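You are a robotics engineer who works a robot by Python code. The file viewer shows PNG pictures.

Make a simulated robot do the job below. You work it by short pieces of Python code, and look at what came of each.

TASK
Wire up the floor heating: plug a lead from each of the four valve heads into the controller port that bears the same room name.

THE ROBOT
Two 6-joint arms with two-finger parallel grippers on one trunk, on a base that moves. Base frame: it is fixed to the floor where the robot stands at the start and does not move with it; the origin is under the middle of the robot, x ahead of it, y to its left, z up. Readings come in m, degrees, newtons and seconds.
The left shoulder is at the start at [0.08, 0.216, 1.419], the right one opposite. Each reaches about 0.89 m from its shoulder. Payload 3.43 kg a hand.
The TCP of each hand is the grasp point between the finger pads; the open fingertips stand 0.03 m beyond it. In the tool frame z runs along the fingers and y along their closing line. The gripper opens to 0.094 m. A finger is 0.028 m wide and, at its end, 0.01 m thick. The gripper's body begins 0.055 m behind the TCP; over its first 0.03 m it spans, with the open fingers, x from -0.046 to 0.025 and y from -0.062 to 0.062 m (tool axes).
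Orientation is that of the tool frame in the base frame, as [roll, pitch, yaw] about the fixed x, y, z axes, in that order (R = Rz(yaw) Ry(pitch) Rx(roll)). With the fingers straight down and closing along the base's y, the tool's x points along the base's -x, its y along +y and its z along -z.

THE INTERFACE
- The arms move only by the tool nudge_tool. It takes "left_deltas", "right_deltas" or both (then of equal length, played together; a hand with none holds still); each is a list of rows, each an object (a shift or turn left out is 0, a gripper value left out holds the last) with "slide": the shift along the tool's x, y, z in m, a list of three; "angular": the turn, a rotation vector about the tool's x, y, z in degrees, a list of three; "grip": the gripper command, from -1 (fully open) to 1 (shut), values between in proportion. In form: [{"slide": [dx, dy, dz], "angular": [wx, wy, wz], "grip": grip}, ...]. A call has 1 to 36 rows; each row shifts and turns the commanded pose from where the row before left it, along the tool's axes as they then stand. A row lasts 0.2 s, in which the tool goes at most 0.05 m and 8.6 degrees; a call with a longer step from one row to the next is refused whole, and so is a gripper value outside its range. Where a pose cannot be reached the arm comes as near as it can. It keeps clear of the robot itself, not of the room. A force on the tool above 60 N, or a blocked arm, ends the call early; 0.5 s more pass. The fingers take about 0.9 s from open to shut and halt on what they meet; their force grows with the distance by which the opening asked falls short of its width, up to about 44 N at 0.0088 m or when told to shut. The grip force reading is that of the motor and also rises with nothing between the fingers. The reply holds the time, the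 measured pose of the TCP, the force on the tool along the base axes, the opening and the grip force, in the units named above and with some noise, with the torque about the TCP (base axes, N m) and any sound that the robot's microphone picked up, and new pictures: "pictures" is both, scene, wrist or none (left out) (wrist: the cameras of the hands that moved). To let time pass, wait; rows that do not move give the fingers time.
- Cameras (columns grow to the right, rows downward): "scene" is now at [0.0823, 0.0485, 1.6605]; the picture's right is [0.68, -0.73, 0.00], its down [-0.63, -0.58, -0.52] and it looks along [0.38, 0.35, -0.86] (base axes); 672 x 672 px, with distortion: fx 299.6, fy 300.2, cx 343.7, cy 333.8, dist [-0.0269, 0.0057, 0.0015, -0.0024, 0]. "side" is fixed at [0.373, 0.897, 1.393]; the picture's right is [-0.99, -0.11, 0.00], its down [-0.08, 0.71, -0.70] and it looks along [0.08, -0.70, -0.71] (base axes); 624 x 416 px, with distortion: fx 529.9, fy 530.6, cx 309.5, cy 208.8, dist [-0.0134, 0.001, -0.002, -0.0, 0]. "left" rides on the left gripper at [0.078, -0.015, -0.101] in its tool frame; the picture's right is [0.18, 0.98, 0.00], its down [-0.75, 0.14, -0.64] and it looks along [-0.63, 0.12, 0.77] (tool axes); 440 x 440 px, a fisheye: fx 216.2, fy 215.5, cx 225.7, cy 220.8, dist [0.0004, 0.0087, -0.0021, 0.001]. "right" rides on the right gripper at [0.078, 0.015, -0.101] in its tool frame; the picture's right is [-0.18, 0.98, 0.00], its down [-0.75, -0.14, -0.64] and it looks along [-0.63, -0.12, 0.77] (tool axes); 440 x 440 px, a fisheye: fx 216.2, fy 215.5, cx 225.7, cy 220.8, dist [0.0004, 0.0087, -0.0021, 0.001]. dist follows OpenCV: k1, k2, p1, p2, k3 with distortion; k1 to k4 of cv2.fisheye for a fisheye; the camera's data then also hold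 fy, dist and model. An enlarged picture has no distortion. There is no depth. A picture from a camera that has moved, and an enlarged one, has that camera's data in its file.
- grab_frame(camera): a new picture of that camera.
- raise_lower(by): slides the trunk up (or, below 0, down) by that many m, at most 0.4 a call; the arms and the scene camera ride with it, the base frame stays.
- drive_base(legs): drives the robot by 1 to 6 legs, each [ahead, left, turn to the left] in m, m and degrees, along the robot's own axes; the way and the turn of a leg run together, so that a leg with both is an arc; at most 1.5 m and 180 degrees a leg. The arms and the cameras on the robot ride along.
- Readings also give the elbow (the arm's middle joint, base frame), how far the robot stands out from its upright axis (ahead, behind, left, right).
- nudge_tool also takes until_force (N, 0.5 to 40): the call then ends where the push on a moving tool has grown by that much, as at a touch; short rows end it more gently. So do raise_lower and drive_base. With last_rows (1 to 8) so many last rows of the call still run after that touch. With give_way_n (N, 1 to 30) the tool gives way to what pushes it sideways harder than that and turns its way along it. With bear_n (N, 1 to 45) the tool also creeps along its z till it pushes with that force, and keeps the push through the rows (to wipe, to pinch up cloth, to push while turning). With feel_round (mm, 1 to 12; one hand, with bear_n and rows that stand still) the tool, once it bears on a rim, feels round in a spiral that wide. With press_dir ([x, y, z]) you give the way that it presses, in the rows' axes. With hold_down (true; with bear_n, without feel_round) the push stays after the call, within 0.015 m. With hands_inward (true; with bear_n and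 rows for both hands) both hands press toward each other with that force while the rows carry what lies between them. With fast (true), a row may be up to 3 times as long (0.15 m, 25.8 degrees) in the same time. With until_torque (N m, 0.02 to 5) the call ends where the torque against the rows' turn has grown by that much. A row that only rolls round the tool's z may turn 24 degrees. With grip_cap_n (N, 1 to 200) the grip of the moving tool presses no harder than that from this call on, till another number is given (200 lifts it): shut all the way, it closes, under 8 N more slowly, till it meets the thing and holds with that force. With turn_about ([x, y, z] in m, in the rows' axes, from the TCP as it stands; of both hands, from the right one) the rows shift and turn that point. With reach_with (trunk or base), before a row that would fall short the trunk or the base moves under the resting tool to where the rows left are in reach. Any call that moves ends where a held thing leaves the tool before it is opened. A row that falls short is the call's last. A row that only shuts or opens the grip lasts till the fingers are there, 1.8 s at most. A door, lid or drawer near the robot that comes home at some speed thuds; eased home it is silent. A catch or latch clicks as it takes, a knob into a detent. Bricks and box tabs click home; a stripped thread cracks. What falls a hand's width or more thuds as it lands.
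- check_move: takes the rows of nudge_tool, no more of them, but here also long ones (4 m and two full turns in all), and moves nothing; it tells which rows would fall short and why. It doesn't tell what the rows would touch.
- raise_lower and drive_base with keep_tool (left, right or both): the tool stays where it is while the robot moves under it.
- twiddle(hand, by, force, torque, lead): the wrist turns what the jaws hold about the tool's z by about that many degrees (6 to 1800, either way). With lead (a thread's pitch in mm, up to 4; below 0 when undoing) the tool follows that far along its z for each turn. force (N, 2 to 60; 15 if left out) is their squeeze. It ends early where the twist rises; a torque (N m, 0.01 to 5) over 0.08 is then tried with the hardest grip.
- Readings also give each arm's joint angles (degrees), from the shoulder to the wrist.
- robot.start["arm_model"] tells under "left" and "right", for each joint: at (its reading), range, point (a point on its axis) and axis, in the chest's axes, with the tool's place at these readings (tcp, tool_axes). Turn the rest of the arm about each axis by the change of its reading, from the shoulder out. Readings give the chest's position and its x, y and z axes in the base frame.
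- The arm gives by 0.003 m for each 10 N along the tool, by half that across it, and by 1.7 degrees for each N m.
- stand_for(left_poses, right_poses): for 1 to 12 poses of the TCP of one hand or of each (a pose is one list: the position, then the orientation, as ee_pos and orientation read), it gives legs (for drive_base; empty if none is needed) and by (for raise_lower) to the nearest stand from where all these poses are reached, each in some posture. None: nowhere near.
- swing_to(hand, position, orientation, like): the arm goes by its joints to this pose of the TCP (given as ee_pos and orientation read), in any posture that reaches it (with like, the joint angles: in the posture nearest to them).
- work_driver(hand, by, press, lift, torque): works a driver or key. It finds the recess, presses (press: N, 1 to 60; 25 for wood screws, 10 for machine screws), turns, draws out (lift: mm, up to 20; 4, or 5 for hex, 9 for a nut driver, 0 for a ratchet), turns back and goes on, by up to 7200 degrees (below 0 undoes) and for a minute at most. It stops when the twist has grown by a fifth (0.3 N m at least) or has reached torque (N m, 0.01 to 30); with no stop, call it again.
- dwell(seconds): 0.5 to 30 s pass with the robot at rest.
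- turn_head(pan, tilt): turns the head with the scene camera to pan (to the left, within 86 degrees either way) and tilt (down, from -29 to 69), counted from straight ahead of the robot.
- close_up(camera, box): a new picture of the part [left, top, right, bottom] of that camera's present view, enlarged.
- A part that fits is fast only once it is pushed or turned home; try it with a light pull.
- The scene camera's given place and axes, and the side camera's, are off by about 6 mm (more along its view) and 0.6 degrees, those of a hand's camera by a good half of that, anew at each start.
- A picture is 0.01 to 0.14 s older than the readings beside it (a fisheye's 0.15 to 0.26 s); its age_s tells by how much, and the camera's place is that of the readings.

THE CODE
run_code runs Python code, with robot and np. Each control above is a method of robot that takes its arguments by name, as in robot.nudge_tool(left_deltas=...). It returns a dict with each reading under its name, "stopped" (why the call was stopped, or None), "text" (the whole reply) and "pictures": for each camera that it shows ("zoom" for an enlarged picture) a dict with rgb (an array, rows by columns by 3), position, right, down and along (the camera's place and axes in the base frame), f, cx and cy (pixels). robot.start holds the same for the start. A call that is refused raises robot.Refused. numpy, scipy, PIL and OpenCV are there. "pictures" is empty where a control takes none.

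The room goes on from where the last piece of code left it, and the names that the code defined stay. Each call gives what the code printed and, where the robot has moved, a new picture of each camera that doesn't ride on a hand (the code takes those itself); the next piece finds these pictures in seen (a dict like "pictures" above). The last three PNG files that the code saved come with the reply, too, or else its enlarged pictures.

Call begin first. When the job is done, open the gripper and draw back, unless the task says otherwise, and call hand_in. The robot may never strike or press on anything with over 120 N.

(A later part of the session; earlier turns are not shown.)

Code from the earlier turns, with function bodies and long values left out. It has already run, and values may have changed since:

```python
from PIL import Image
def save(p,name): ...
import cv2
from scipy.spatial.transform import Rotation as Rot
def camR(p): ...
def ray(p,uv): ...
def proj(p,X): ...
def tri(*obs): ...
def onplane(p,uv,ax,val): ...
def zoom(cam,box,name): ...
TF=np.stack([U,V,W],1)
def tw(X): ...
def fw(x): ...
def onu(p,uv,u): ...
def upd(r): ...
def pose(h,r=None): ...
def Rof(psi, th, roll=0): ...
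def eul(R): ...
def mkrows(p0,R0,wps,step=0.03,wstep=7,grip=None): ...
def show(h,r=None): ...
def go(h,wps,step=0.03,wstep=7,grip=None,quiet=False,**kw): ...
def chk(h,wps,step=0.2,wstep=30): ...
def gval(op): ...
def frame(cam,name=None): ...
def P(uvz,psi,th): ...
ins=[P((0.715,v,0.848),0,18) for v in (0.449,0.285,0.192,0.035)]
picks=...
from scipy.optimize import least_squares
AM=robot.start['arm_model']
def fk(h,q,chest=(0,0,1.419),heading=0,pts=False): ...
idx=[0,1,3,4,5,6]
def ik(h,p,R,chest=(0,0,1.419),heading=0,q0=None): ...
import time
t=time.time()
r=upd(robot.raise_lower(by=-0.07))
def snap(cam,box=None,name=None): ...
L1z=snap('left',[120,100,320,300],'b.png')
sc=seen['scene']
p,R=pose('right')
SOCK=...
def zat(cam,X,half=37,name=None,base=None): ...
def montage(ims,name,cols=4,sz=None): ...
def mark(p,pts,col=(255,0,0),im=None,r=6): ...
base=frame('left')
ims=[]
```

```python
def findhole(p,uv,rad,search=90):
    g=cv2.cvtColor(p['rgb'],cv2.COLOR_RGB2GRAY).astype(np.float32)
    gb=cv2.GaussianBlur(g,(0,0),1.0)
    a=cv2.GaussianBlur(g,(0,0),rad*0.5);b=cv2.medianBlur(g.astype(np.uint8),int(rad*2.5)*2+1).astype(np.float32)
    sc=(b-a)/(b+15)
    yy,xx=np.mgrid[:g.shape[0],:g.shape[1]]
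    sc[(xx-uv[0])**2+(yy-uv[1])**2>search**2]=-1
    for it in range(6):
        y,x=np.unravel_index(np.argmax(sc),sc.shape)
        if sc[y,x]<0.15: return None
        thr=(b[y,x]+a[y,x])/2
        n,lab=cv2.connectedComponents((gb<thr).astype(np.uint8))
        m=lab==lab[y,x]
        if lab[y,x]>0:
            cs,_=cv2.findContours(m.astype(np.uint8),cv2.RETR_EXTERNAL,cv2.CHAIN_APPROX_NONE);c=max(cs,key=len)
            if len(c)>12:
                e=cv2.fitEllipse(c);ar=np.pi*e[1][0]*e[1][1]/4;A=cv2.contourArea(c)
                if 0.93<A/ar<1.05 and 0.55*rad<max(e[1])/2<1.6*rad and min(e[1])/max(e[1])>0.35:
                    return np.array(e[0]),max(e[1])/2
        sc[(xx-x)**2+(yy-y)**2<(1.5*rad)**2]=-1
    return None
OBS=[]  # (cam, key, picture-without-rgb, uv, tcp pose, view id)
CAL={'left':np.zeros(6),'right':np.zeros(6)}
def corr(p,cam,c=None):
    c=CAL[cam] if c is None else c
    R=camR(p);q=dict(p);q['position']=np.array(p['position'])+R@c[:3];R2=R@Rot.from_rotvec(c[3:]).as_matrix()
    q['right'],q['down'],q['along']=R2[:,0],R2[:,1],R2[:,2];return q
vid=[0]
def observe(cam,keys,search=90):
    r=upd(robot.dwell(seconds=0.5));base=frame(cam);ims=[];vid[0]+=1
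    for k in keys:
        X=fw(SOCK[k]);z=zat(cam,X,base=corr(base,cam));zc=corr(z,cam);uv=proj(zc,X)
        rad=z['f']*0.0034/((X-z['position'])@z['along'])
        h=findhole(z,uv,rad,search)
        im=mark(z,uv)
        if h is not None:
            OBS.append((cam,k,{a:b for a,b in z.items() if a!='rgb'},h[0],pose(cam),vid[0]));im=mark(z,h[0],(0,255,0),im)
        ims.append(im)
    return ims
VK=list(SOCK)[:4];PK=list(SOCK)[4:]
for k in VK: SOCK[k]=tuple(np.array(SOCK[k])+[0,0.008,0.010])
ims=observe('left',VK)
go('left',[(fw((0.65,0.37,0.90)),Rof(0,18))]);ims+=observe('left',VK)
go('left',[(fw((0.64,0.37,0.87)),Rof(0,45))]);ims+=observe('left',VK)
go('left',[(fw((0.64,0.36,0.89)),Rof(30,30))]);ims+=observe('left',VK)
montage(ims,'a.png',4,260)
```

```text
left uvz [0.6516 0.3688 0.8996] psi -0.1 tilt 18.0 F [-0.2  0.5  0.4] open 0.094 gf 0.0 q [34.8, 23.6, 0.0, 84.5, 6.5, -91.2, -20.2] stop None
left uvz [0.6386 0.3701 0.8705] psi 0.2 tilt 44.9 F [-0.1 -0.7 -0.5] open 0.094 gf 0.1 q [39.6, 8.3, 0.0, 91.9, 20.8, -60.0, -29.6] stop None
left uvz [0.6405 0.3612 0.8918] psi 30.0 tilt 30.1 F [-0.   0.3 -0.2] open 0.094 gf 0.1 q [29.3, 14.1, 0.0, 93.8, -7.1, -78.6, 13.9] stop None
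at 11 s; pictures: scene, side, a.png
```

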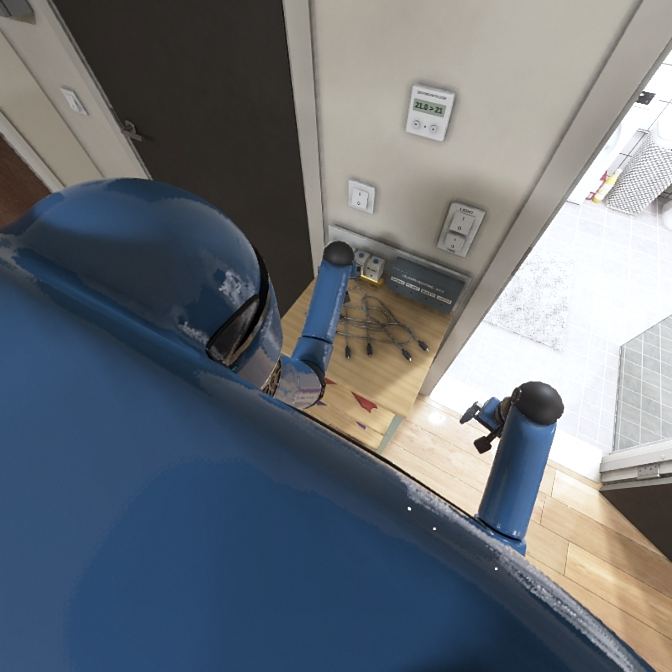

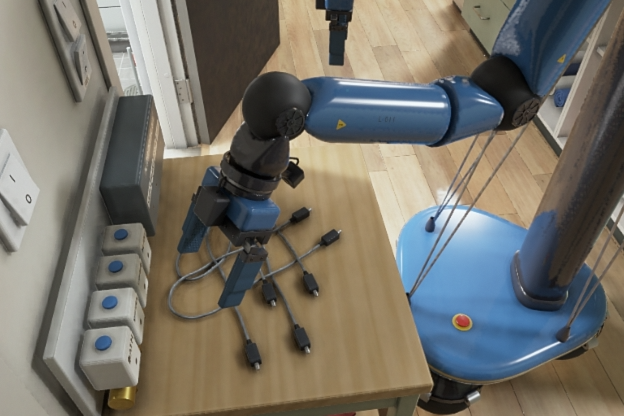

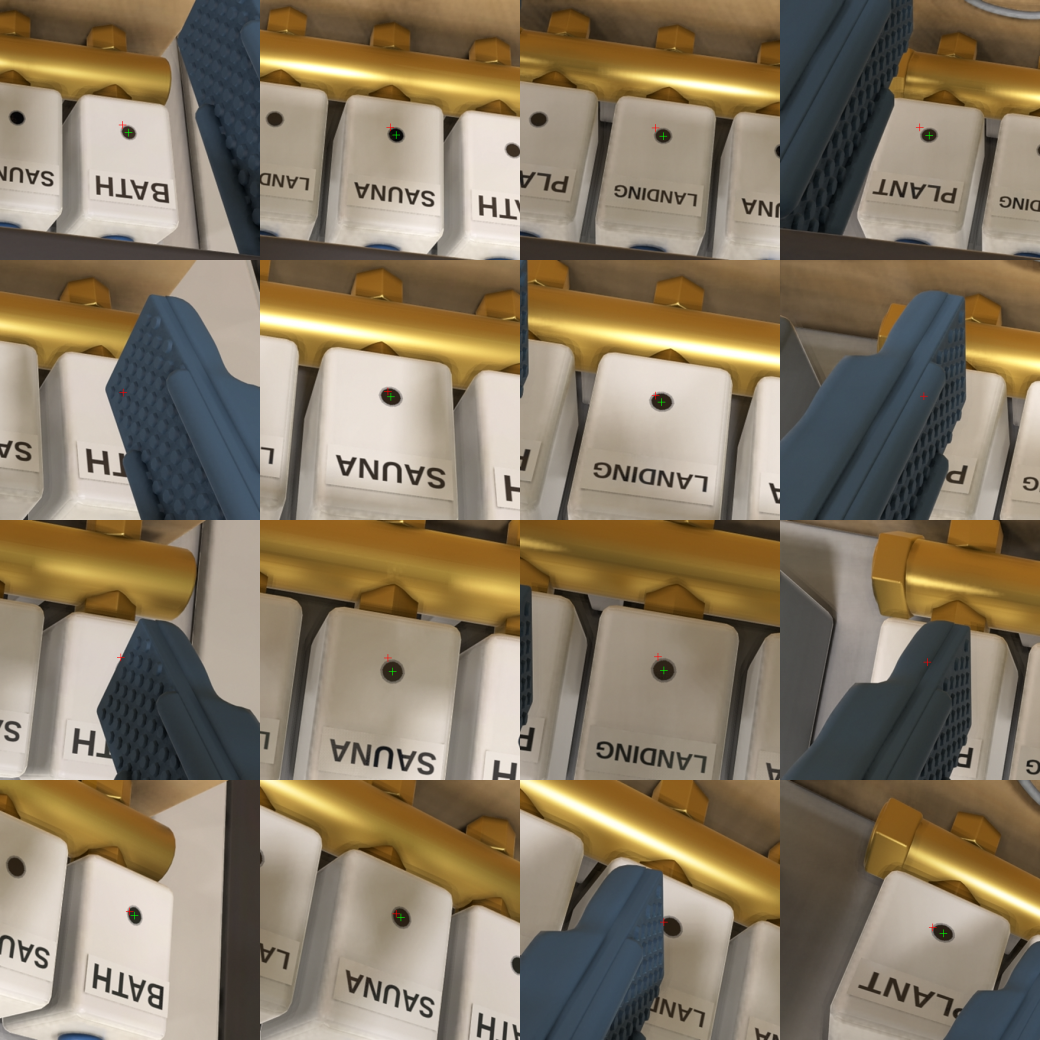

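```python
for k in PK: SOCK[k]=tuple(np.array(SOCK[k])+[0,0.010,0.012])
ims=[]
go('left',[(fw((0.62,0.40,0.90)),Rof(-30,30))]);ims+=observe('left',VK)
go('left',[(fw((0.62,0.31,0.90)),Rof(0,30,25))]);ims+=observe('left',VK)
go('left',[(fw((0.62,0.40,0.90)),Rof(0,30,-25))]);ims+=observe('left',VK)
go('left',[(fw((0.58,0.24,0.89)),Rof(0,40,0))]);ims+=observe('left',VK+PK,40)
go('left',[(fw((0.58,0.12,0.90)),Rof(0,25,0))]);ims+=observe('left',PK,40)
montage(ims,'a.png',4,220)
```

```text
left uvz [0.6186 0.4013 0.9004] psi -29.8 tilt 30.4 F [ 1.  -0.6  1. ] open 0.094 gf 0.1 q [46.6, 20.8, 0.0, 85.6, 26.6, -91.2, -58.7] stop None
left uvz [0.6219 0.3096 0.8989] psi -0.2 tilt 26.8 F [ 0.4 -0.5  0.2] open 0.094 gf 0.1 q [19.9, 7.0, 0.0, 101.7, -18.6, -75.1, -13.9] stop None
left uvz [0.6198 0.398  0.8992] psi 0.1 tilt 26.8 F [ 0.4  0.  -0.2] open 0.094 gf 0.0 q [49.6, 20.8, 0.0, 82.6, 36.2, -90.1, -24.6] stop None
left uvz [0.5772 0.2378 0.8881] psi 0.1 tilt 40.0 F [ 0.1 -0.3  1. ] open 0.094 gf 0.1 q [21.9, -5.0, 0.0, 112.8, 5.6, -68.1, -8.7] stop None
left uvz [0.5786 0.1216 0.9043] psi 0.3 tilt 25.3 F [ 0.1 -0.4  0.3] open 0.094 gf 0.0 q [2.6, 4.6, 0.0, 110.2, -4.9, -90.0, 10.1] stop None
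at 23 s; pictures: scene, side, a.png
```

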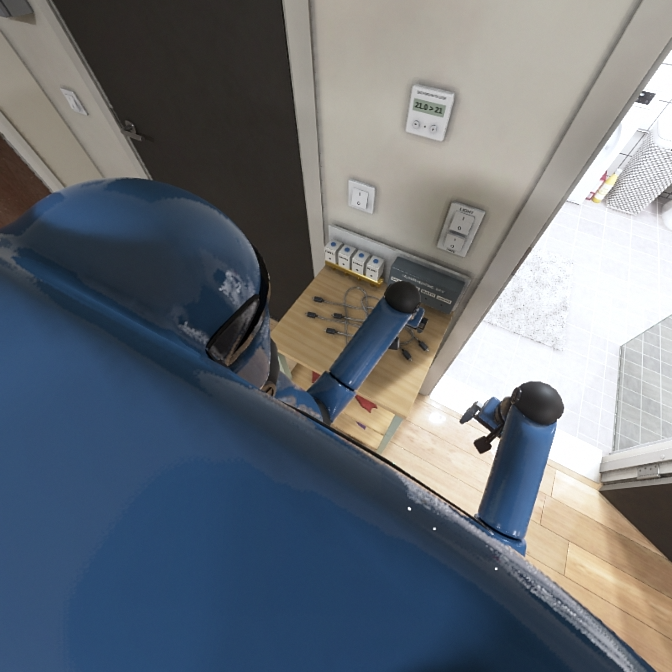

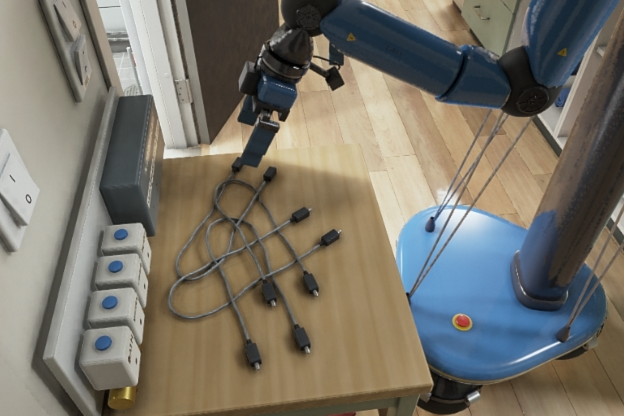

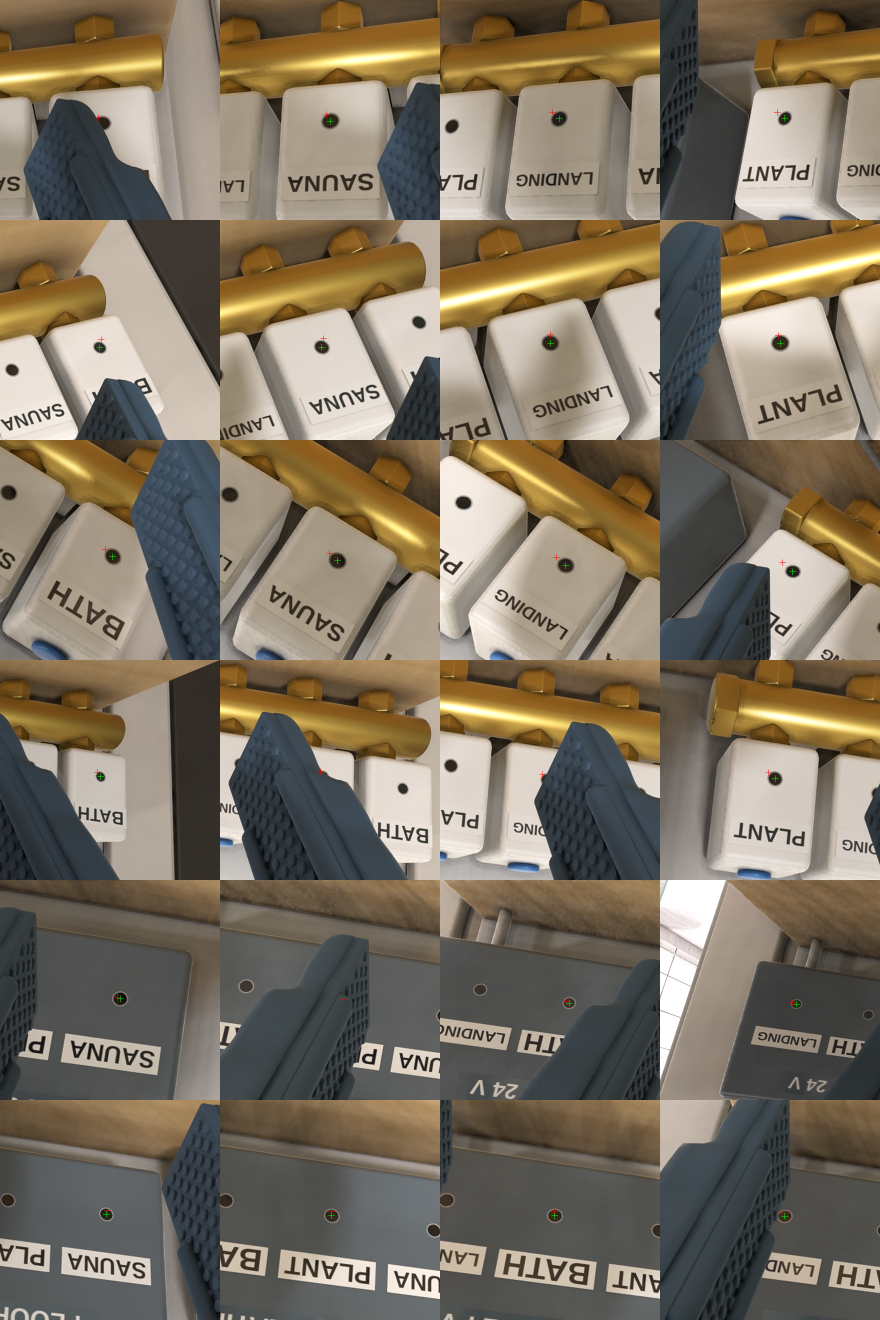

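```python
ims=[]
go('left',[(fw((0.65,0.13,0.90)),Rof(0,18,0))]);ims+=observe('left',PK,40)
go('left',[(fw((0.63,0.16,0.90)),Rof(-30,35,0))]);ims+=observe('left',PK,40)
go('left',[(fw((0.63,0.10,0.89)),Rof(20,35,0))]);ims+=observe('left',PK,40)
montage(ims,'a.png',4,220)
def bundle(cams=('left',)):
    obs=[o for o in OBS if o[0] in cams]
    keys=sorted(set(o[1] for o in obs));views=sorted(set(o[5] for o in obs))
    nc=6*len(cams)
    def f(x):
        res=[];S=x[nc:nc+3*len(keys)].reshape(-1,3);Vw=x[nc+3*len(keys):].reshape(-1,6)
        for cam,k,p,uv,tcp,v in obs:
            c=x[6*cams.index(cam):][:6]+Vw[views.index(v)]
            q=corr(p,cam,c);res+=list((proj(q,fw(S[keys.index(k)]))-uv)/p['f']/0.0007)
        for i in range(len(cams)): res+=list(x[6*i:6*i+3]/0.004)+list(x[6*i+3:6*i+6]/0.007)
        res+=list((Vw/[0.0004,0.0004,0.0004,0.001,0.001,0.001]).ravel())
        return np.array(res)
    x0=np.r_[np.concatenate([CAL[c] for c in cams]),np.array([SOCK[k] for k in keys]).ravel(),np.zeros(6*len(views))]
    s=least_squares(f,x0,loss='soft_l1',x_scale=0.001)
    cov=np.linalg.inv(s.jac.T@s.jac);sd=np.sqrt(np.diag(cov))
    for i,c in enumerate(cams):
        CAL[c]=s.x[6*i:6*i+6];print(c,'mm',CAL[c][:3]*1000,'deg',np.degrees(CAL[c][3:]),'sd',sd[6*i:6*i+3]*1000,np.degrees(sd[6*i+3:6*i+6]))
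    for i,k in enumerate(keys):
        SOCK[k]=tuple(s.x[nc+3*i:nc+3*i+3]);print(k,np.array(SOCK[k]),sd[nc+3*i:nc+3*i+3]*1000)
    print('rms',np.sqrt(np.mean(s.fun[:2*len(obs)]**2)),np.abs(s.fun[:2*len(obs)]).max(),'views',np.sqrt(np.mean(s.fun[-6*len(views):]**2)))
    return s
s=bundle()
```

```text
left uvz [0.6511 0.1316 0.898 ] psi -0.4 tilt 17.9 F [-0.  -0.2  0.5] open 0.094 gf 0.1 q [6.2, 18.8, 0.0, 91.5, -2.1, -92.4, 6.6] stop None
left uvz [0.6304 0.1614 0.9005] psi -29.6 tilt 35.1 F [-0.1  0.6 -0.7] open 0.094 gf 0.1 q [17.7, 8.4, 0.0, 101.4, 18.9, -80.2, -32.0] stop None
left uvz [0.629  0.0977 0.8893] psi 20.0 tilt 35.1 F [-0.8  0.7 -0.5] open 0.094 gf 0.1 q [-5.2, 9.8, 0.0, 97.5, -21.4, -79.5, 37.6] stop None
left mm [-2.167  -5.4919  0.4851] deg [ 0.2885 -0.0904 -0.2961] sd [0.9189 1.0756 0.7148] [0.1401 0.1632 0.1427]
pBATH [0.74   0.096  0.8321] [1.047  0.8599 1.138 ]
pLANDING [0.7396 0.0444 0.8324] [1.2296 0.9806 1.2565]
pPLANT [0.7399 0.148  0.8318] [1.0916 0.7998 1.0832]
pSAUNA [0.7396 0.1999 0.8317] [1.1146 0.8304 1.0274]
vBATH [0.7408 0.4562 0.8299] [0.9871 0.7943 0.9876]
vLANDING [0.7404 0.3471 0.8307] [0.8883 0.7837 0.892 ]
vPLANT [0.7404 0.2929 0.8309] [0.897  0.7894 0.8841]
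vSAUNA [0.7405 0.4015 0.8303] [0.8519 0.7522 0.913 ]
rms 0.3119536211799807 0.8779886671248269 views 0.9375357141174058
at 28 s; pictures: scene, side, a.png
```

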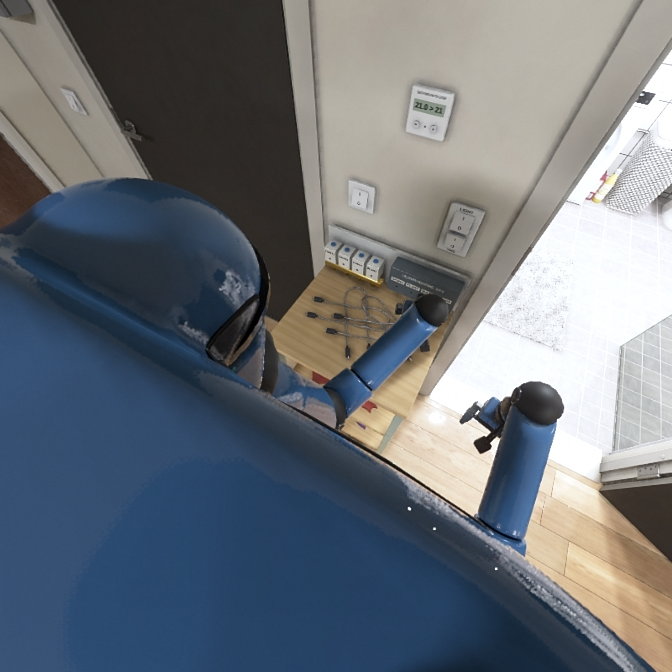

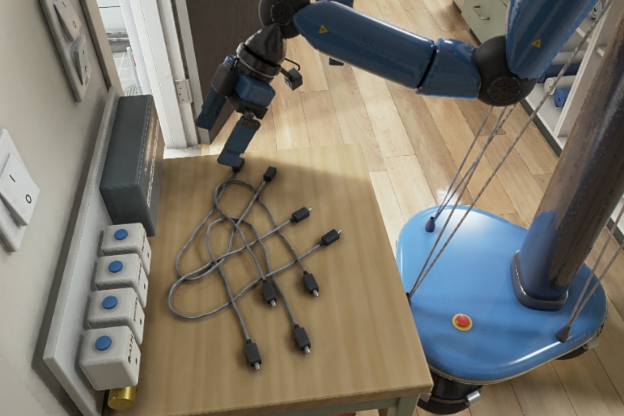

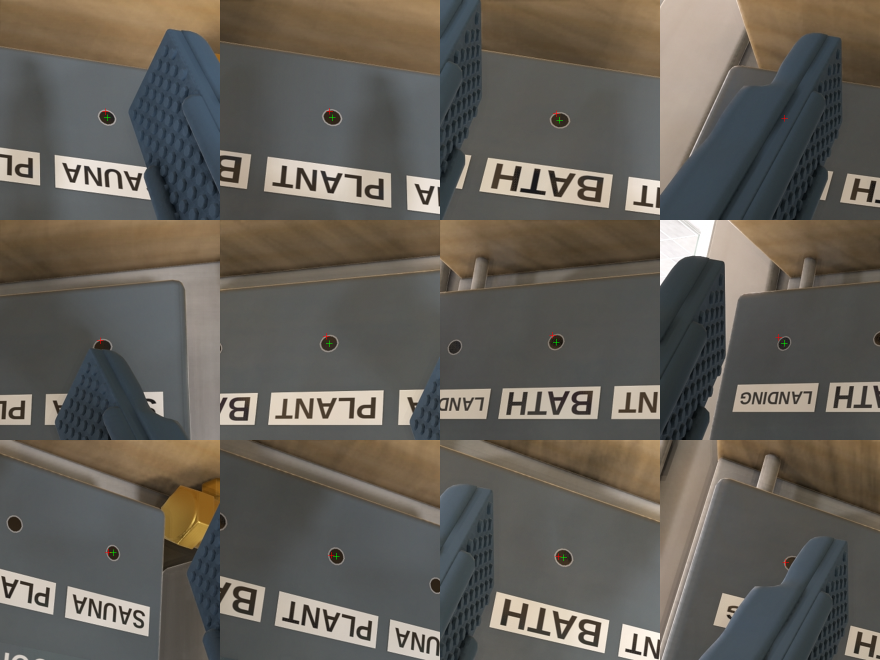

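```python
go('left',[(fw((0.60,0.25,0.92)),Rof(0,10,0))])
upd(robot.dwell(seconds=0.5))
B=corr(frame('left','a.png'),'left')
def ortho(cam,center,half,z,name=None,res=0.0005,tiles=2,base=None):
    # top view (u up, v left) of the plane at height z, from tiled close-ups
    n=int(2*half/res);ii,jj=np.mgrid[:n,:n]
    X=np.stack([center[0]+half-(ii+.5)*res,center[1]+half-(jj+.5)*res,np.full(ii.shape,z)],-1)@TF.T
    base=base or frame(cam);bc=corr(base,cam) if cam in CAL else base
    uv=proj(bc,X.reshape(-1,3)).reshape(n,n,2).astype(np.float32)
    out=cv2.remap(base['rgb'],uv[...,0],uv[...,1],cv2.INTER_LINEAR)
    H,Wd=base['rgb'].shape[:2];st=n//tiles+1
    for a in range(0,n,st):
        for b in range(0,n,st):
            q=uv[a:a+st,b:b+st].reshape(-1,2);lo=np.clip(q.min(0)-3,0,[Wd-1,H-1]);hi=np.clip(q.max(0)+3,0,[Wd-1,H-1])
            try: p=robot.close_up(camera=cam,box=[int(lo[0]),int(lo[1]),int(hi[0]),int(hi[1])])['pictures']['zoom']
            except robot.Refused as e: print(e);continue
            pc=corr(p,cam) if cam in CAL else p
            Xs=X[a:a+st,b:b+st];w=proj(pc,Xs.reshape(-1,3)).reshape(*Xs.shape[:2],2).astype(np.float32)
            im=cv2.remap(p['rgb'],w[...,0],w[...,1],cv2.INTER_LINEAR)
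            ok=(w[...,0]>=0)&(w[...,1]>=0)&(w[...,0]<p['rgb'].shape[1]-1)&(w[...,1]<p['rgb'].shape[0]-1)
            out[a:a+st,b:b+st][ok]=im[ok]
    if name: Image.fromarray(out).save(name)
    return out
O=ortho('left',(0.58,0.24),0.22,0.768,'b.png',tiles=3)
```

```text
left uvz [0.5993 0.2489 0.9171] psi 0.3 tilt 10.1 F [1.3 0.4 0.5] open 0.094 gf 0.0 q [21.2, 16.4, 0.0, 100.1, 1.4, -106.6, -6.8] stop None
at 31 s; pictures: scene, side, a.png, b.png
```

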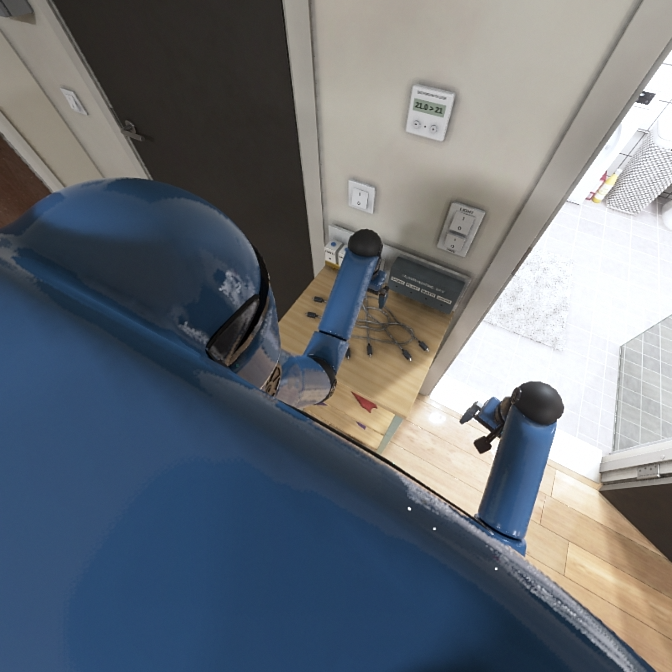

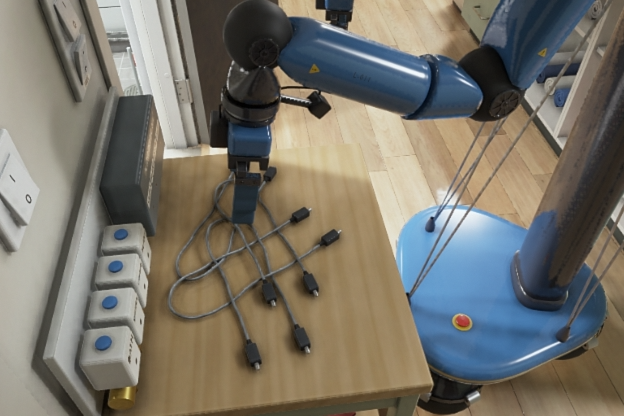

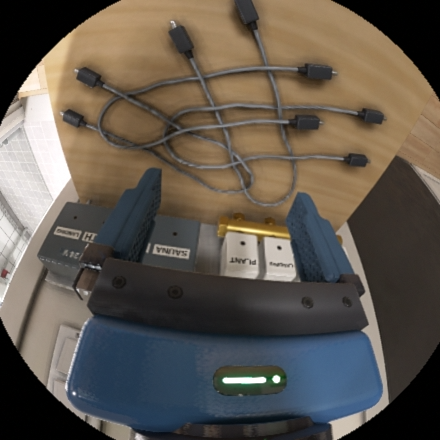

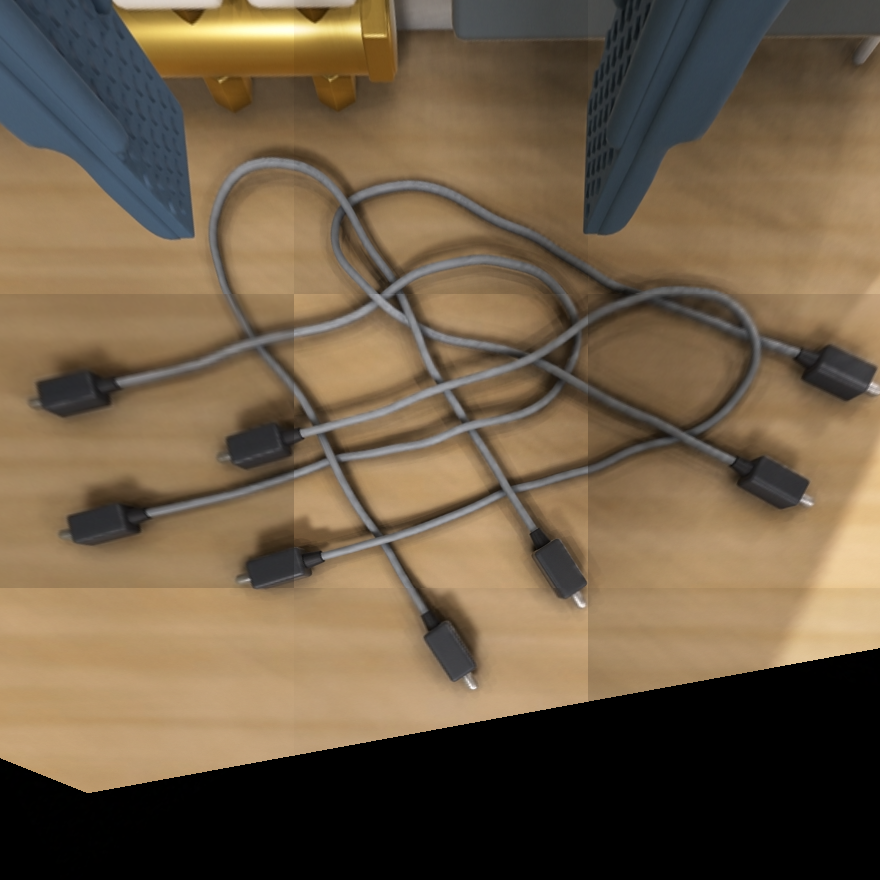

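```python
TH=15
go('left',[(fw((0.53,0.36,0.89)),Rof(50,TH)),(fw((0.475,0.40,0.85)),Rof(100,TH))],grip=gval(0.036))
go('left',[(fw((0.475,0.40,0.812)),Rof(100,TH))])
upd(robot.dwell(seconds=0.5));frame('left','a.png')
r=go('left',[(fw((0.475,0.40,0.785)),Rof(100,TH))],step=0.0015,until_force=2.5)
r=upd(robot.dwell(seconds=0.6));show('left');print(r['left_ft_torque'])
zt=zoom('side',[260,290,400,400],'b.png')
p,R=pose('left');go('left',[(p+[0,0,0.04],R)])
```

```text
left uvz [0.4775 0.4034 0.8515] psi 100.1 tilt 15.1 F [-0.8 -0.8  0. ] open 0.0357 gf 0.0 q [37.7, 6.4, 0.0, 100.5, -15.1, -102.8, 72.1] stop None
left uvz [0.4752 0.403  0.8119] psi 100.0 tilt 15.2 F [ 0.7  0.2 -0.1] open 0.0357 gf 0.0 q [37.5, 5.5, 0.0, 94.5, -14.9, -96.3, 73.9] stop None
time_s: 39.5
left_ee_pos: [0.3678, 0.4979, 0.7924]
left_orientation: [-179.9, 15.0, -66.6]
left_ft_force: [-0.8, 0.6, 1.3]
left_ft_torque: [0.0, 0.01, -0.01]
left_opening: 0.0357
left_grip_force: 0.1
left_joint angles: [37.2, 4.8, 0.0, 91.8, -14.5, -92.8, 75.1]
left_elbow: [0.1344, 0.2569, 0.9896]
right_ee_pos: [0.4278, -0.0766, 0.8882]
right_orientation: [179.6, 0.2, 180.0]
right_ft_force: [-0.4, -0.4, 0.4]
right_ft_torque: [0.0, -0.03, 0.01]
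right_opening: 0.0937
right_grip_force: 0.1
right_joint angles: [-21.8, 5.4, 0.0, 110.0, 0.2, -115.0, 21.9]
right_elbow: [0.1467, -0.1899, 0.9933]
left joints allow a turn about the tool's z of: [240.0, -90.0]
trunk travel left (down, up): [-0.68, 0.16]
robot x, y, heading: [0.003, -0.0005, -0.1]
stands out: [0.478, 0.34, 0.531, 0.309]
chest position: [0.0005, 0.001, 1.3475]
chest axes: [[1.0, 0.0, -0.0001], [0.0, 1.0, 0.0], [0.0001, 0.0, 1.0]]
head pan, tilt: [42.9, 58.8]
stopped in row 17 (left hand): the force on the tool changed by as much as was asked; the commanded pose now lies on the row's line, as far along as the tool got
left uvz [0.4746 0.3975 0.7924] psi 99.8 tilt 15.0 F [-0.6  0.8  1.3] open 0.0357 gf 0.1 q [37.2, 4.8, 0.0, 91.8, -14.5, -92.8, 75.1] stop stopped in row 17 (left hand): the force on the tool changed by as much as was asked; the commanded pose now lies on the row's line, as far along as the tool got
left uvz [0.4746 0.3975 0.7924] psi 99.9 tilt 15.0 F [0.6 0.1 0.8] open 0.0357 gf 0.2 q [37.2, 4.8, 0.0, 91.8, -14.5, -92.8, 75.2] stop None
[-0.01, 0.01, 0.02]
left uvz [0.4728 0.3992 0.8331] psi 99.8 tilt 14.9 F [0.3 0.1 0.2] open 0.0357 gf 0.0 q [37.4, 4.9, 0.0, 98.9, -14.7, -99.7, 73.2] stop None
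at 41 s; pictures: scene, side, a.png, b.png
```

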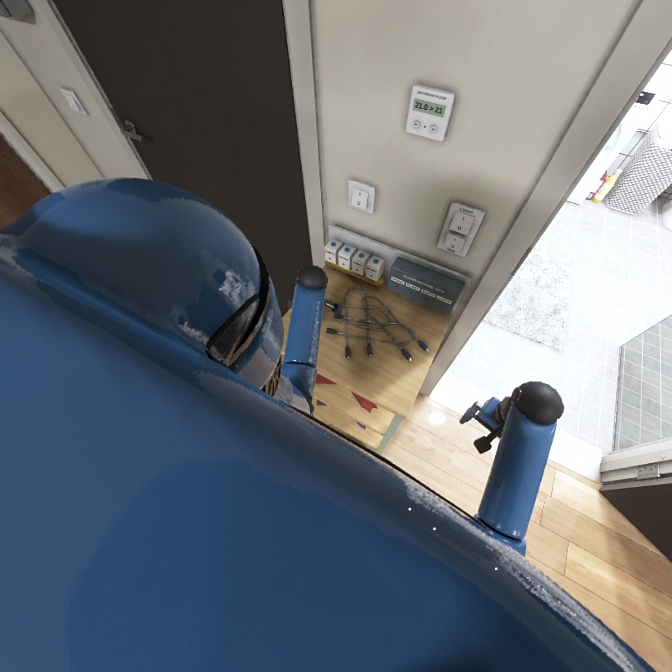

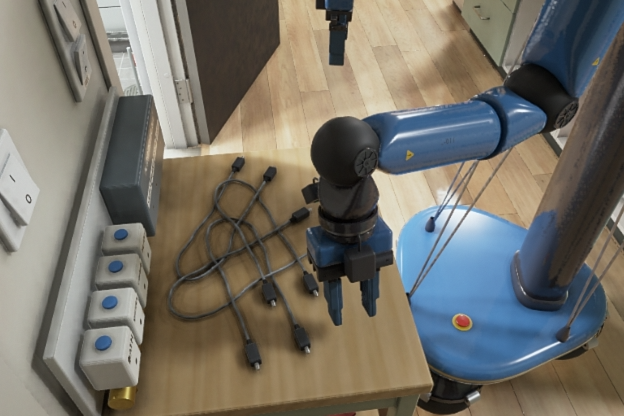

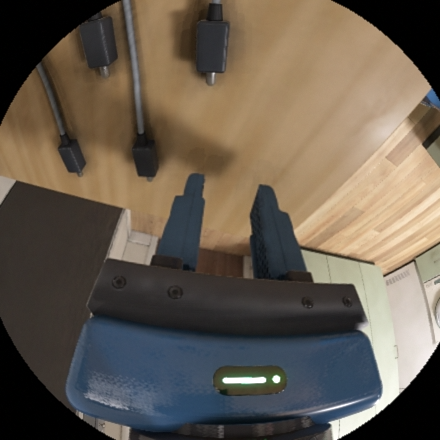

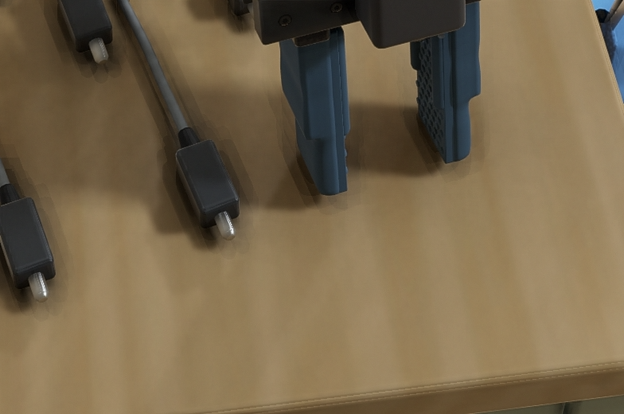

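```python
def meas(h,n=3):
    ps=[];Rs=[]
    for i in range(n):
        r=upd(robot.dwell(seconds=0.5));p,R=pose(h);ps.append(p);Rs.append(R)
    return np.mean(ps,0),Rot.from_matrix(np.array(Rs)).mean().as_matrix(),np.array(ps)
p,R,ps=meas('left',5);print(tw(ps))
def rel(h,d,n=1,**kw):
    p,R=pose(h);s=R.T@fw(d)/n
    return upd(robot.nudge_tool(**{h+'_deltas':[{'slide':[float(x) for x in s]}]*n},**kw))
for d in [(0.002,0,0),(0.002,0,0),(-0.002,0,0),(-0.002,0,0),(0,0.002,0),(0,0.002,0),(0,-0.002,0),(0,-0.002,0),(0,0,0.03),(0.06,0,0),(0,-0.06,0),(0,0.06,0)]:
    rel('left',d,n=max(1,int(np.ceil(np.linalg.norm(d)/0.03))));a=tw(pose('left')[0]);p,R,ps=meas('left',2);print(d,a,tw(ps[0]),tw(ps[1]),eul(R))
```

```text
[[0.4728 0.3987 0.833 ]
 [0.4729 0.3988 0.8329]
 [0.4729 0.3988 0.8329]
 [0.4729 0.3988 0.8329]
 [0.4729 0.3988 0.8329]]
(0.002, 0, 0) [0.474  0.3975 0.8331] [0.474  0.3976 0.8331] [0.474  0.3976 0.8331] [-179.8   15.   -66.5]
(0.002, 0, 0) [0.4756 0.3996 0.8333] [0.4758 0.3995 0.833 ] [0.4758 0.3995 0.8331] [-179.8   15.   -66.5]
(-0.002, 0, 0) [0.4756 0.3982 0.8339] [0.4755 0.3983 0.8336] [0.4757 0.3982 0.8335] [-179.8   15.   -66.5]
(-0.002, 0, 0) [0.4747 0.3978 0.8318] [0.4748 0.398  0.8318] [0.4749 0.398  0.8319] [-179.8   15.   -66.5]
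(0, 0.002, 0) [0.4732 0.3989 0.8331] [0.4733 0.3989 0.8331] [0.4733 0.3989 0.8331] [-179.8   15.   -66.5]
(0, 0.002, 0) [0.4733 0.4021 0.8316] [0.4735 0.402  0.8317] [0.4735 0.402  0.8318] [-179.8   15.   -66.5]
(0, -0.002, 0) [0.4732 0.4006 0.8335] [0.4731 0.4005 0.8331] [0.4733 0.4005 0.8332] [-179.8   15.   -66.5]
(0, -0.002, 0) [0.4735 0.3971 0.8323] [0.4735 0.3971 0.8323] [0.4735 0.3972 0.8323] [-179.8   15.   -66.5]
(0, 0, 0.03) [0.4743 0.3975 0.8634] [0.4744 0.3978 0.8631] [0.4744 0.3978 0.8631] [-179.8   15.   -66.5]
(0.06, 0, 0) [0.5329 0.3986 0.8651] [0.5352 0.3976 0.8635] [0.5352 0.3976 0.8634] [-179.8   15.   -66.5]
(0, -0.06, 0) [0.5338 0.337  0.8606] [0.5339 0.3368 0.8609] [0.534  0.3368 0.8609] [-179.8   15.   -66.5]
(0, 0.06, 0) [0.5387 0.3976 0.863 ] [0.5387 0.3978 0.8627] [0.5388 0.3979 0.8626] [-179.8   15.   -66.5]
at 63 s; pictures: scene, side
```

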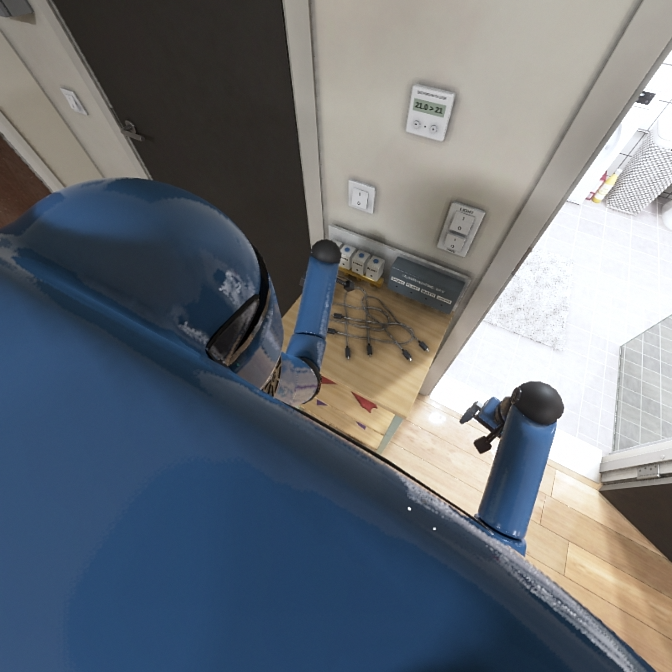

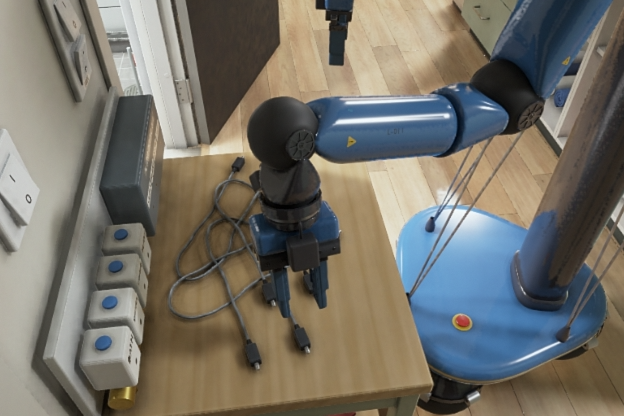

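```python
go('left',[(fw((0.58,0.39,0.88)),Rof(50,20)),(fw((0.65,0.385,0.875)),Rof(0,25))],grip=-1)
def campos(keys=('vSAUNA','vLANDING')):
    r=upd(robot.dwell(seconds=0.5));base=frame('left');out=[]
    for k in keys:
        X=fw(SOCK[k]);z=zat('left',X,base=corr(base,'left'));zc=corr(z,'left');uv=proj(zc,X)
        h=findhole(z,uv,z['f']*0.0034/((X-z['position'])@z['along']),50)
        out.append(tw(onu(zc,h[0],SOCK[k][0]))-SOCK[k])
    p,R=pose('left')
    qp,qR=fk('left',r['left_joint angles'],np.array(r['chest position']),r['robot x, y, heading'][2])
    return tw(p),np.mean(out,0)*1000,tw(base['position']-R@np.array([0.078,-0.015,-0.101])),tw(qp),r['chest position']
print(campos())
for d in [(0,0.002,0),(0,0.002,0),(0,-0.002,0),(0,-0.002,0),(0,0,0.002),(0,0,-0.002),(0,0,0),(0,0,0),(0,0.01,0),(0,-0.01,0)]:
    rel('left',d);print(d,*campos())
```

```text
left uvz [0.6454 0.3854 0.8739] psi -0.1 tilt 25.1 F [-0.3  0.5 -0.2] open 0.0941 gf 0.1 q [38.1, 19.5, 0.0, 84.6, 10.5, -81.3, -23.9] stop None
(array([0.6454, 0.3851, 0.8739]), array([ 0.    , -0.6703, -0.6545]), array([0.6459, 0.3845, 0.874 ]), array([0.646 , 0.3828, 0.8749]), [0.0005, -0.0006, 1.349])
(0, 0.002, 0) [0.6446 0.3868 0.8736] [0.     0.6503 0.1461] [0.6456 0.3874 0.8741] [0.6448 0.385  0.8742] [0.0004, -0.0007, 1.349]
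(0, 0.002, 0) [0.6447 0.3896 0.8741] [-0.     0.053  0.651] [0.6449 0.389  0.8745] [0.6453 0.387  0.8743] [0.0004, -0.0007, 1.349]
(0, -0.002, 0) [0.6442 0.3886 0.8741] [-0.     0.71   0.723] [0.6445 0.3886 0.8753] [0.6452 0.3863 0.8752] [0.0004, -0.0006, 1.349]
(0, -0.002, 0) [0.6438 0.386  0.8732] [ 0.     -0.4466 -0.09  ] [0.6447 0.386  0.8735] [0.6445 0.3842 0.8739] [0.0004, -0.0007, 1.349]
(0, 0, 0.002) [0.6436 0.3862 0.8763] [ 0.     -0.0875  1.4689] [0.6457 0.3857 0.8775] [0.646  0.3838 0.878 ] [0.0004, -0.0007, 1.349]
(0, 0, -0.002) [0.6464 0.3849 0.8751] [0.     0.0894 0.7421] [0.6465 0.3845 0.8753] [0.6463 0.3834 0.8763] [0.0003, -0.0007, 1.349]
(0, 0, 0) [0.6464 0.3849 0.875 ] [0.     0.0558 0.713 ] [0.6465 0.3845 0.8752] [0.6464 0.3833 0.8763] [0.0004, -0.0007, 1.349]
(0, 0, 0) [0.6464 0.3849 0.875 ] [0.     0.0492 0.8025] [0.6465 0.3845 0.8753] [0.6464 0.3833 0.8763] [0.0004, -0.0007, 1.349]
(0, 0.01, 0) [0.6448 0.3961 0.8742] [-0.      0.1048 -0.3906] [0.6457 0.3956 0.8746] [0.6457 0.394  0.8758] [0.0003, -0.0006, 1.349]
(0, -0.01, 0) [0.6453 0.3862 0.8752] [ 0.     -0.241   0.1599] [0.6461 0.3855 0.8735] [0.6452 0.3834 0.8742] [0.0003, -0.0008, 1.349]
at 77 s; pictures: scene, side, 234_zoom.png, 238_zoom.png, 239_zoom.png
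```

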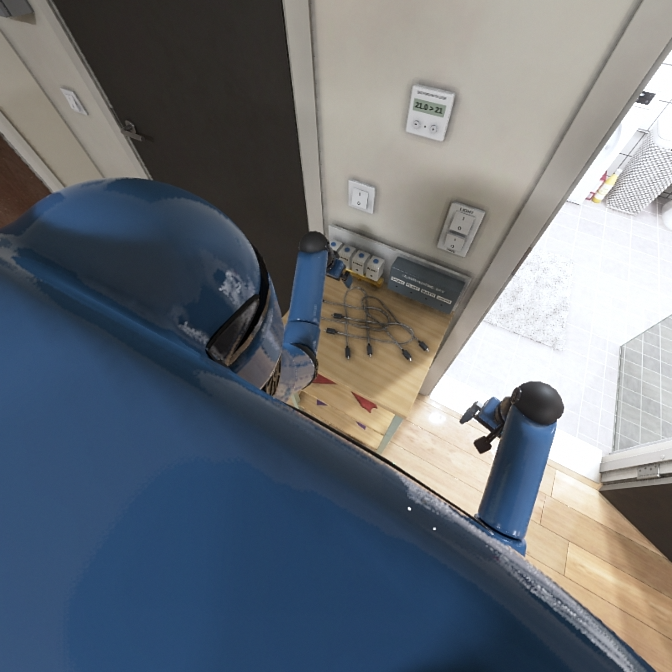

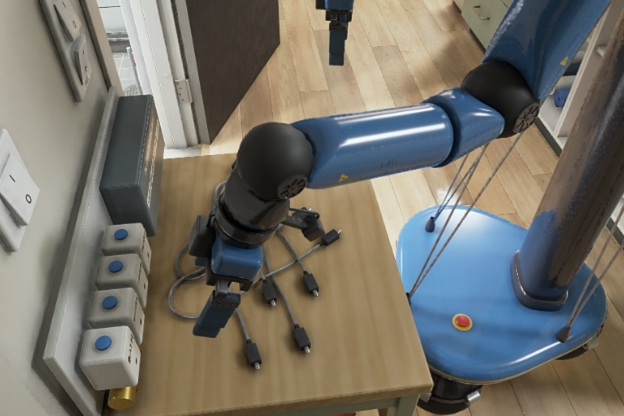

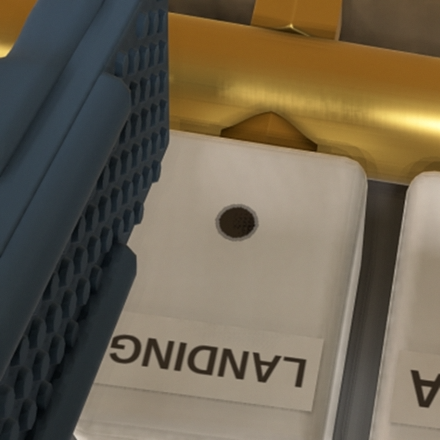

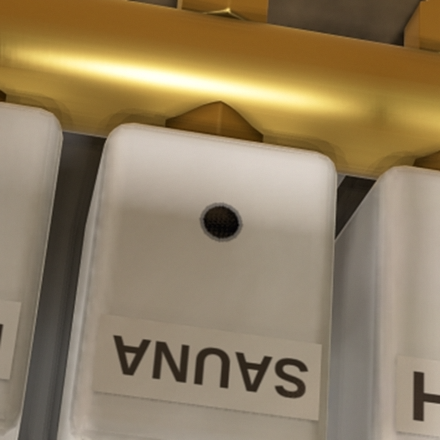

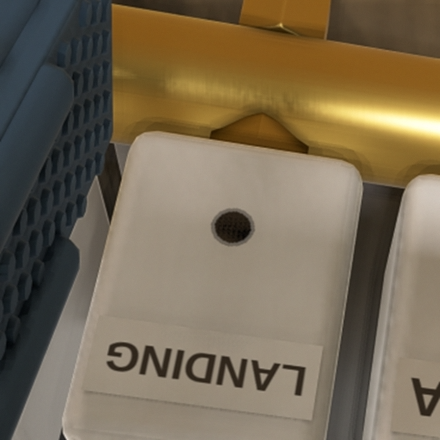

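```python
B1=fw((0.603,0.425,0.767))
go('left',[(fw((0.66,0.42,0.86)),Rof(0,20))])
upd(robot.dwell(seconds=0.5))
Pa=corr(zat('left',B1,45,'a.png'),'left')
go('left',[(fw((0.62,0.42,0.87)),Rof(50,TH)),(fw((0.600,0.435,0.84)),Rof(103,TH))],grip=gval(0.04))
upd(robot.dwell(seconds=0.5))
Pb=corr(zat('left',B1,45,'b.png'),'left')
O=ortho('left',(0.603,0.425),0.04,0.767,'c.png',res=0.0001,tiles=1)
```

```text
left uvz [0.6596 0.421  0.8574] psi 0.1 tilt 20.1 F [ 0.8  0.2 -0.2] open 0.0941 gf 0.1 q [40.0, 26.3, 0.0, 72.3, 8.8, -80.3, -26.4] stop None
left uvz [0.6013 0.4332 0.843 ] psi 103.2 tilt 14.7 F [-0.8 -0.8 -1.1] open 0.0397 gf 0.1 q [35.2, 27.9, 0.0, 67.8, -14.7, -93.8, 80.4] stop None
at 83 s; pictures: scene, side, a.png, b.png, c.png
```

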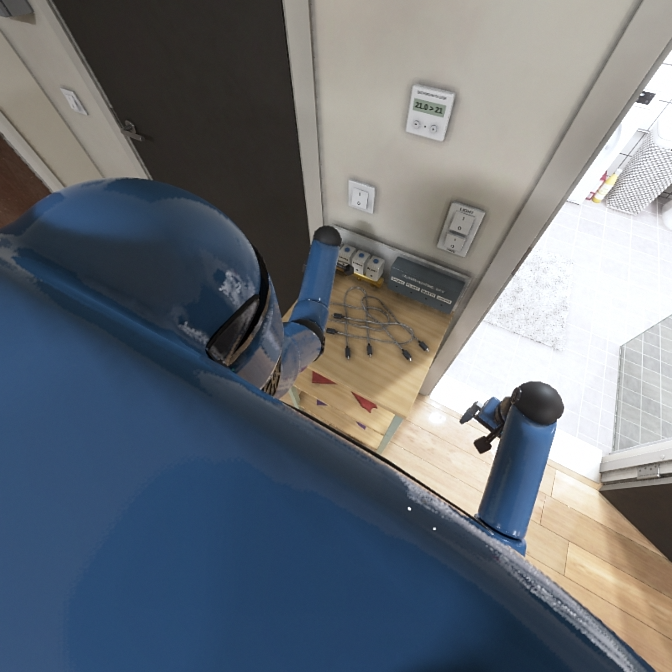

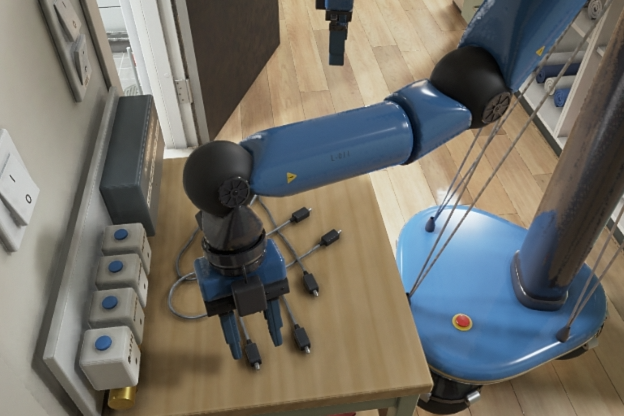

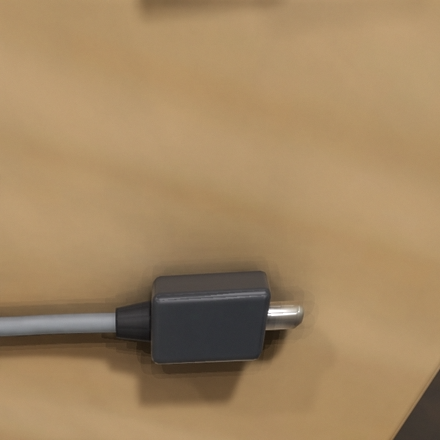

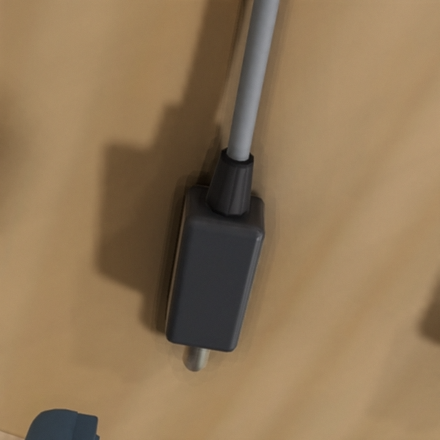

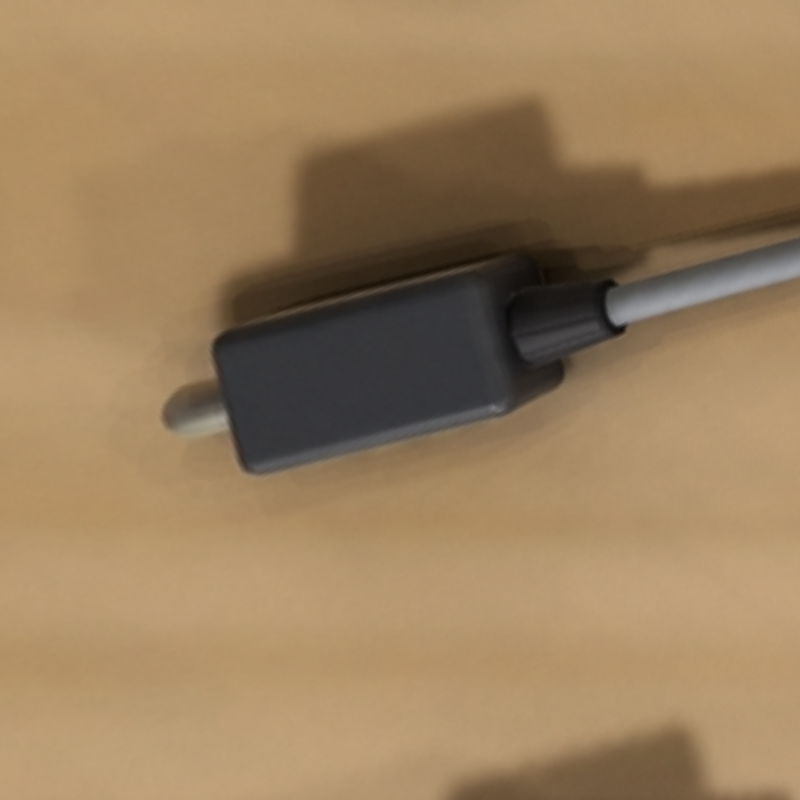

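```python
for n,a,b in [('sph',(293,315),(195,360)),('boot',(116,323),(238,157)),('rear near',(153,297),(260,230)),('front near',(268,290),(233,350)),('front far',(260,360),(168,342)),('rear far',(152,362),(187,218))]:
    X,e=tri((Pa,a),(Pb,b));print(n,tw(X),e)
def plugmodel(L=0.028,Wd=0.014,H=0.014,pin=0.010,boot=0.009):
    # plug frame: origin at the middle of the front face, x along the pin
    c=np.array([[x,y,z] for x in (0,-L) for y in (-Wd/2,Wd/2) for z in (-H/2,H/2)])
    E=[(c[i],c[j]) for i in range(8) for j in range(i+1,8) if np.sum(np.abs(c[i]-c[j])>1e-9)==1]
    E.append((np.zeros(3),np.array([pin,0,0])));E.append((np.array([-L,0,0]),np.array([-L-boot,0,0])))
    return E
def drawplug(p,o,R,im=None,col=(0,255,0),**kw):
    im=p['rgb'].copy() if im is None else im
    for a,b in plugmodel(**kw):
        q=proj(p,np.array([o+R@a,o+R@b]));cv2.line(im,tuple((q[0]*8).astype(int)),tuple((q[1]*8).astype(int)),col,1,cv2.LINE_AA,3)
    return im
```

```text
sph [0.6017 0.4456 0.7673] [0.0001, 0.0001]
boot [0.612  0.4036 0.7672] [0.0001, 0.0001]
rear near [0.6036 0.4113 0.7716] [0.0003, 0.0003]
front near [0.597  0.4366 0.7718] [0.0002, 0.0002]
front far [0.61   0.4402 0.7727] [0.0003, 0.0003]
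rear far [0.6164 0.4143 0.7725] [0.0003, 0.0003]
at 83 s; pictures: none, as the robot has not moved
```

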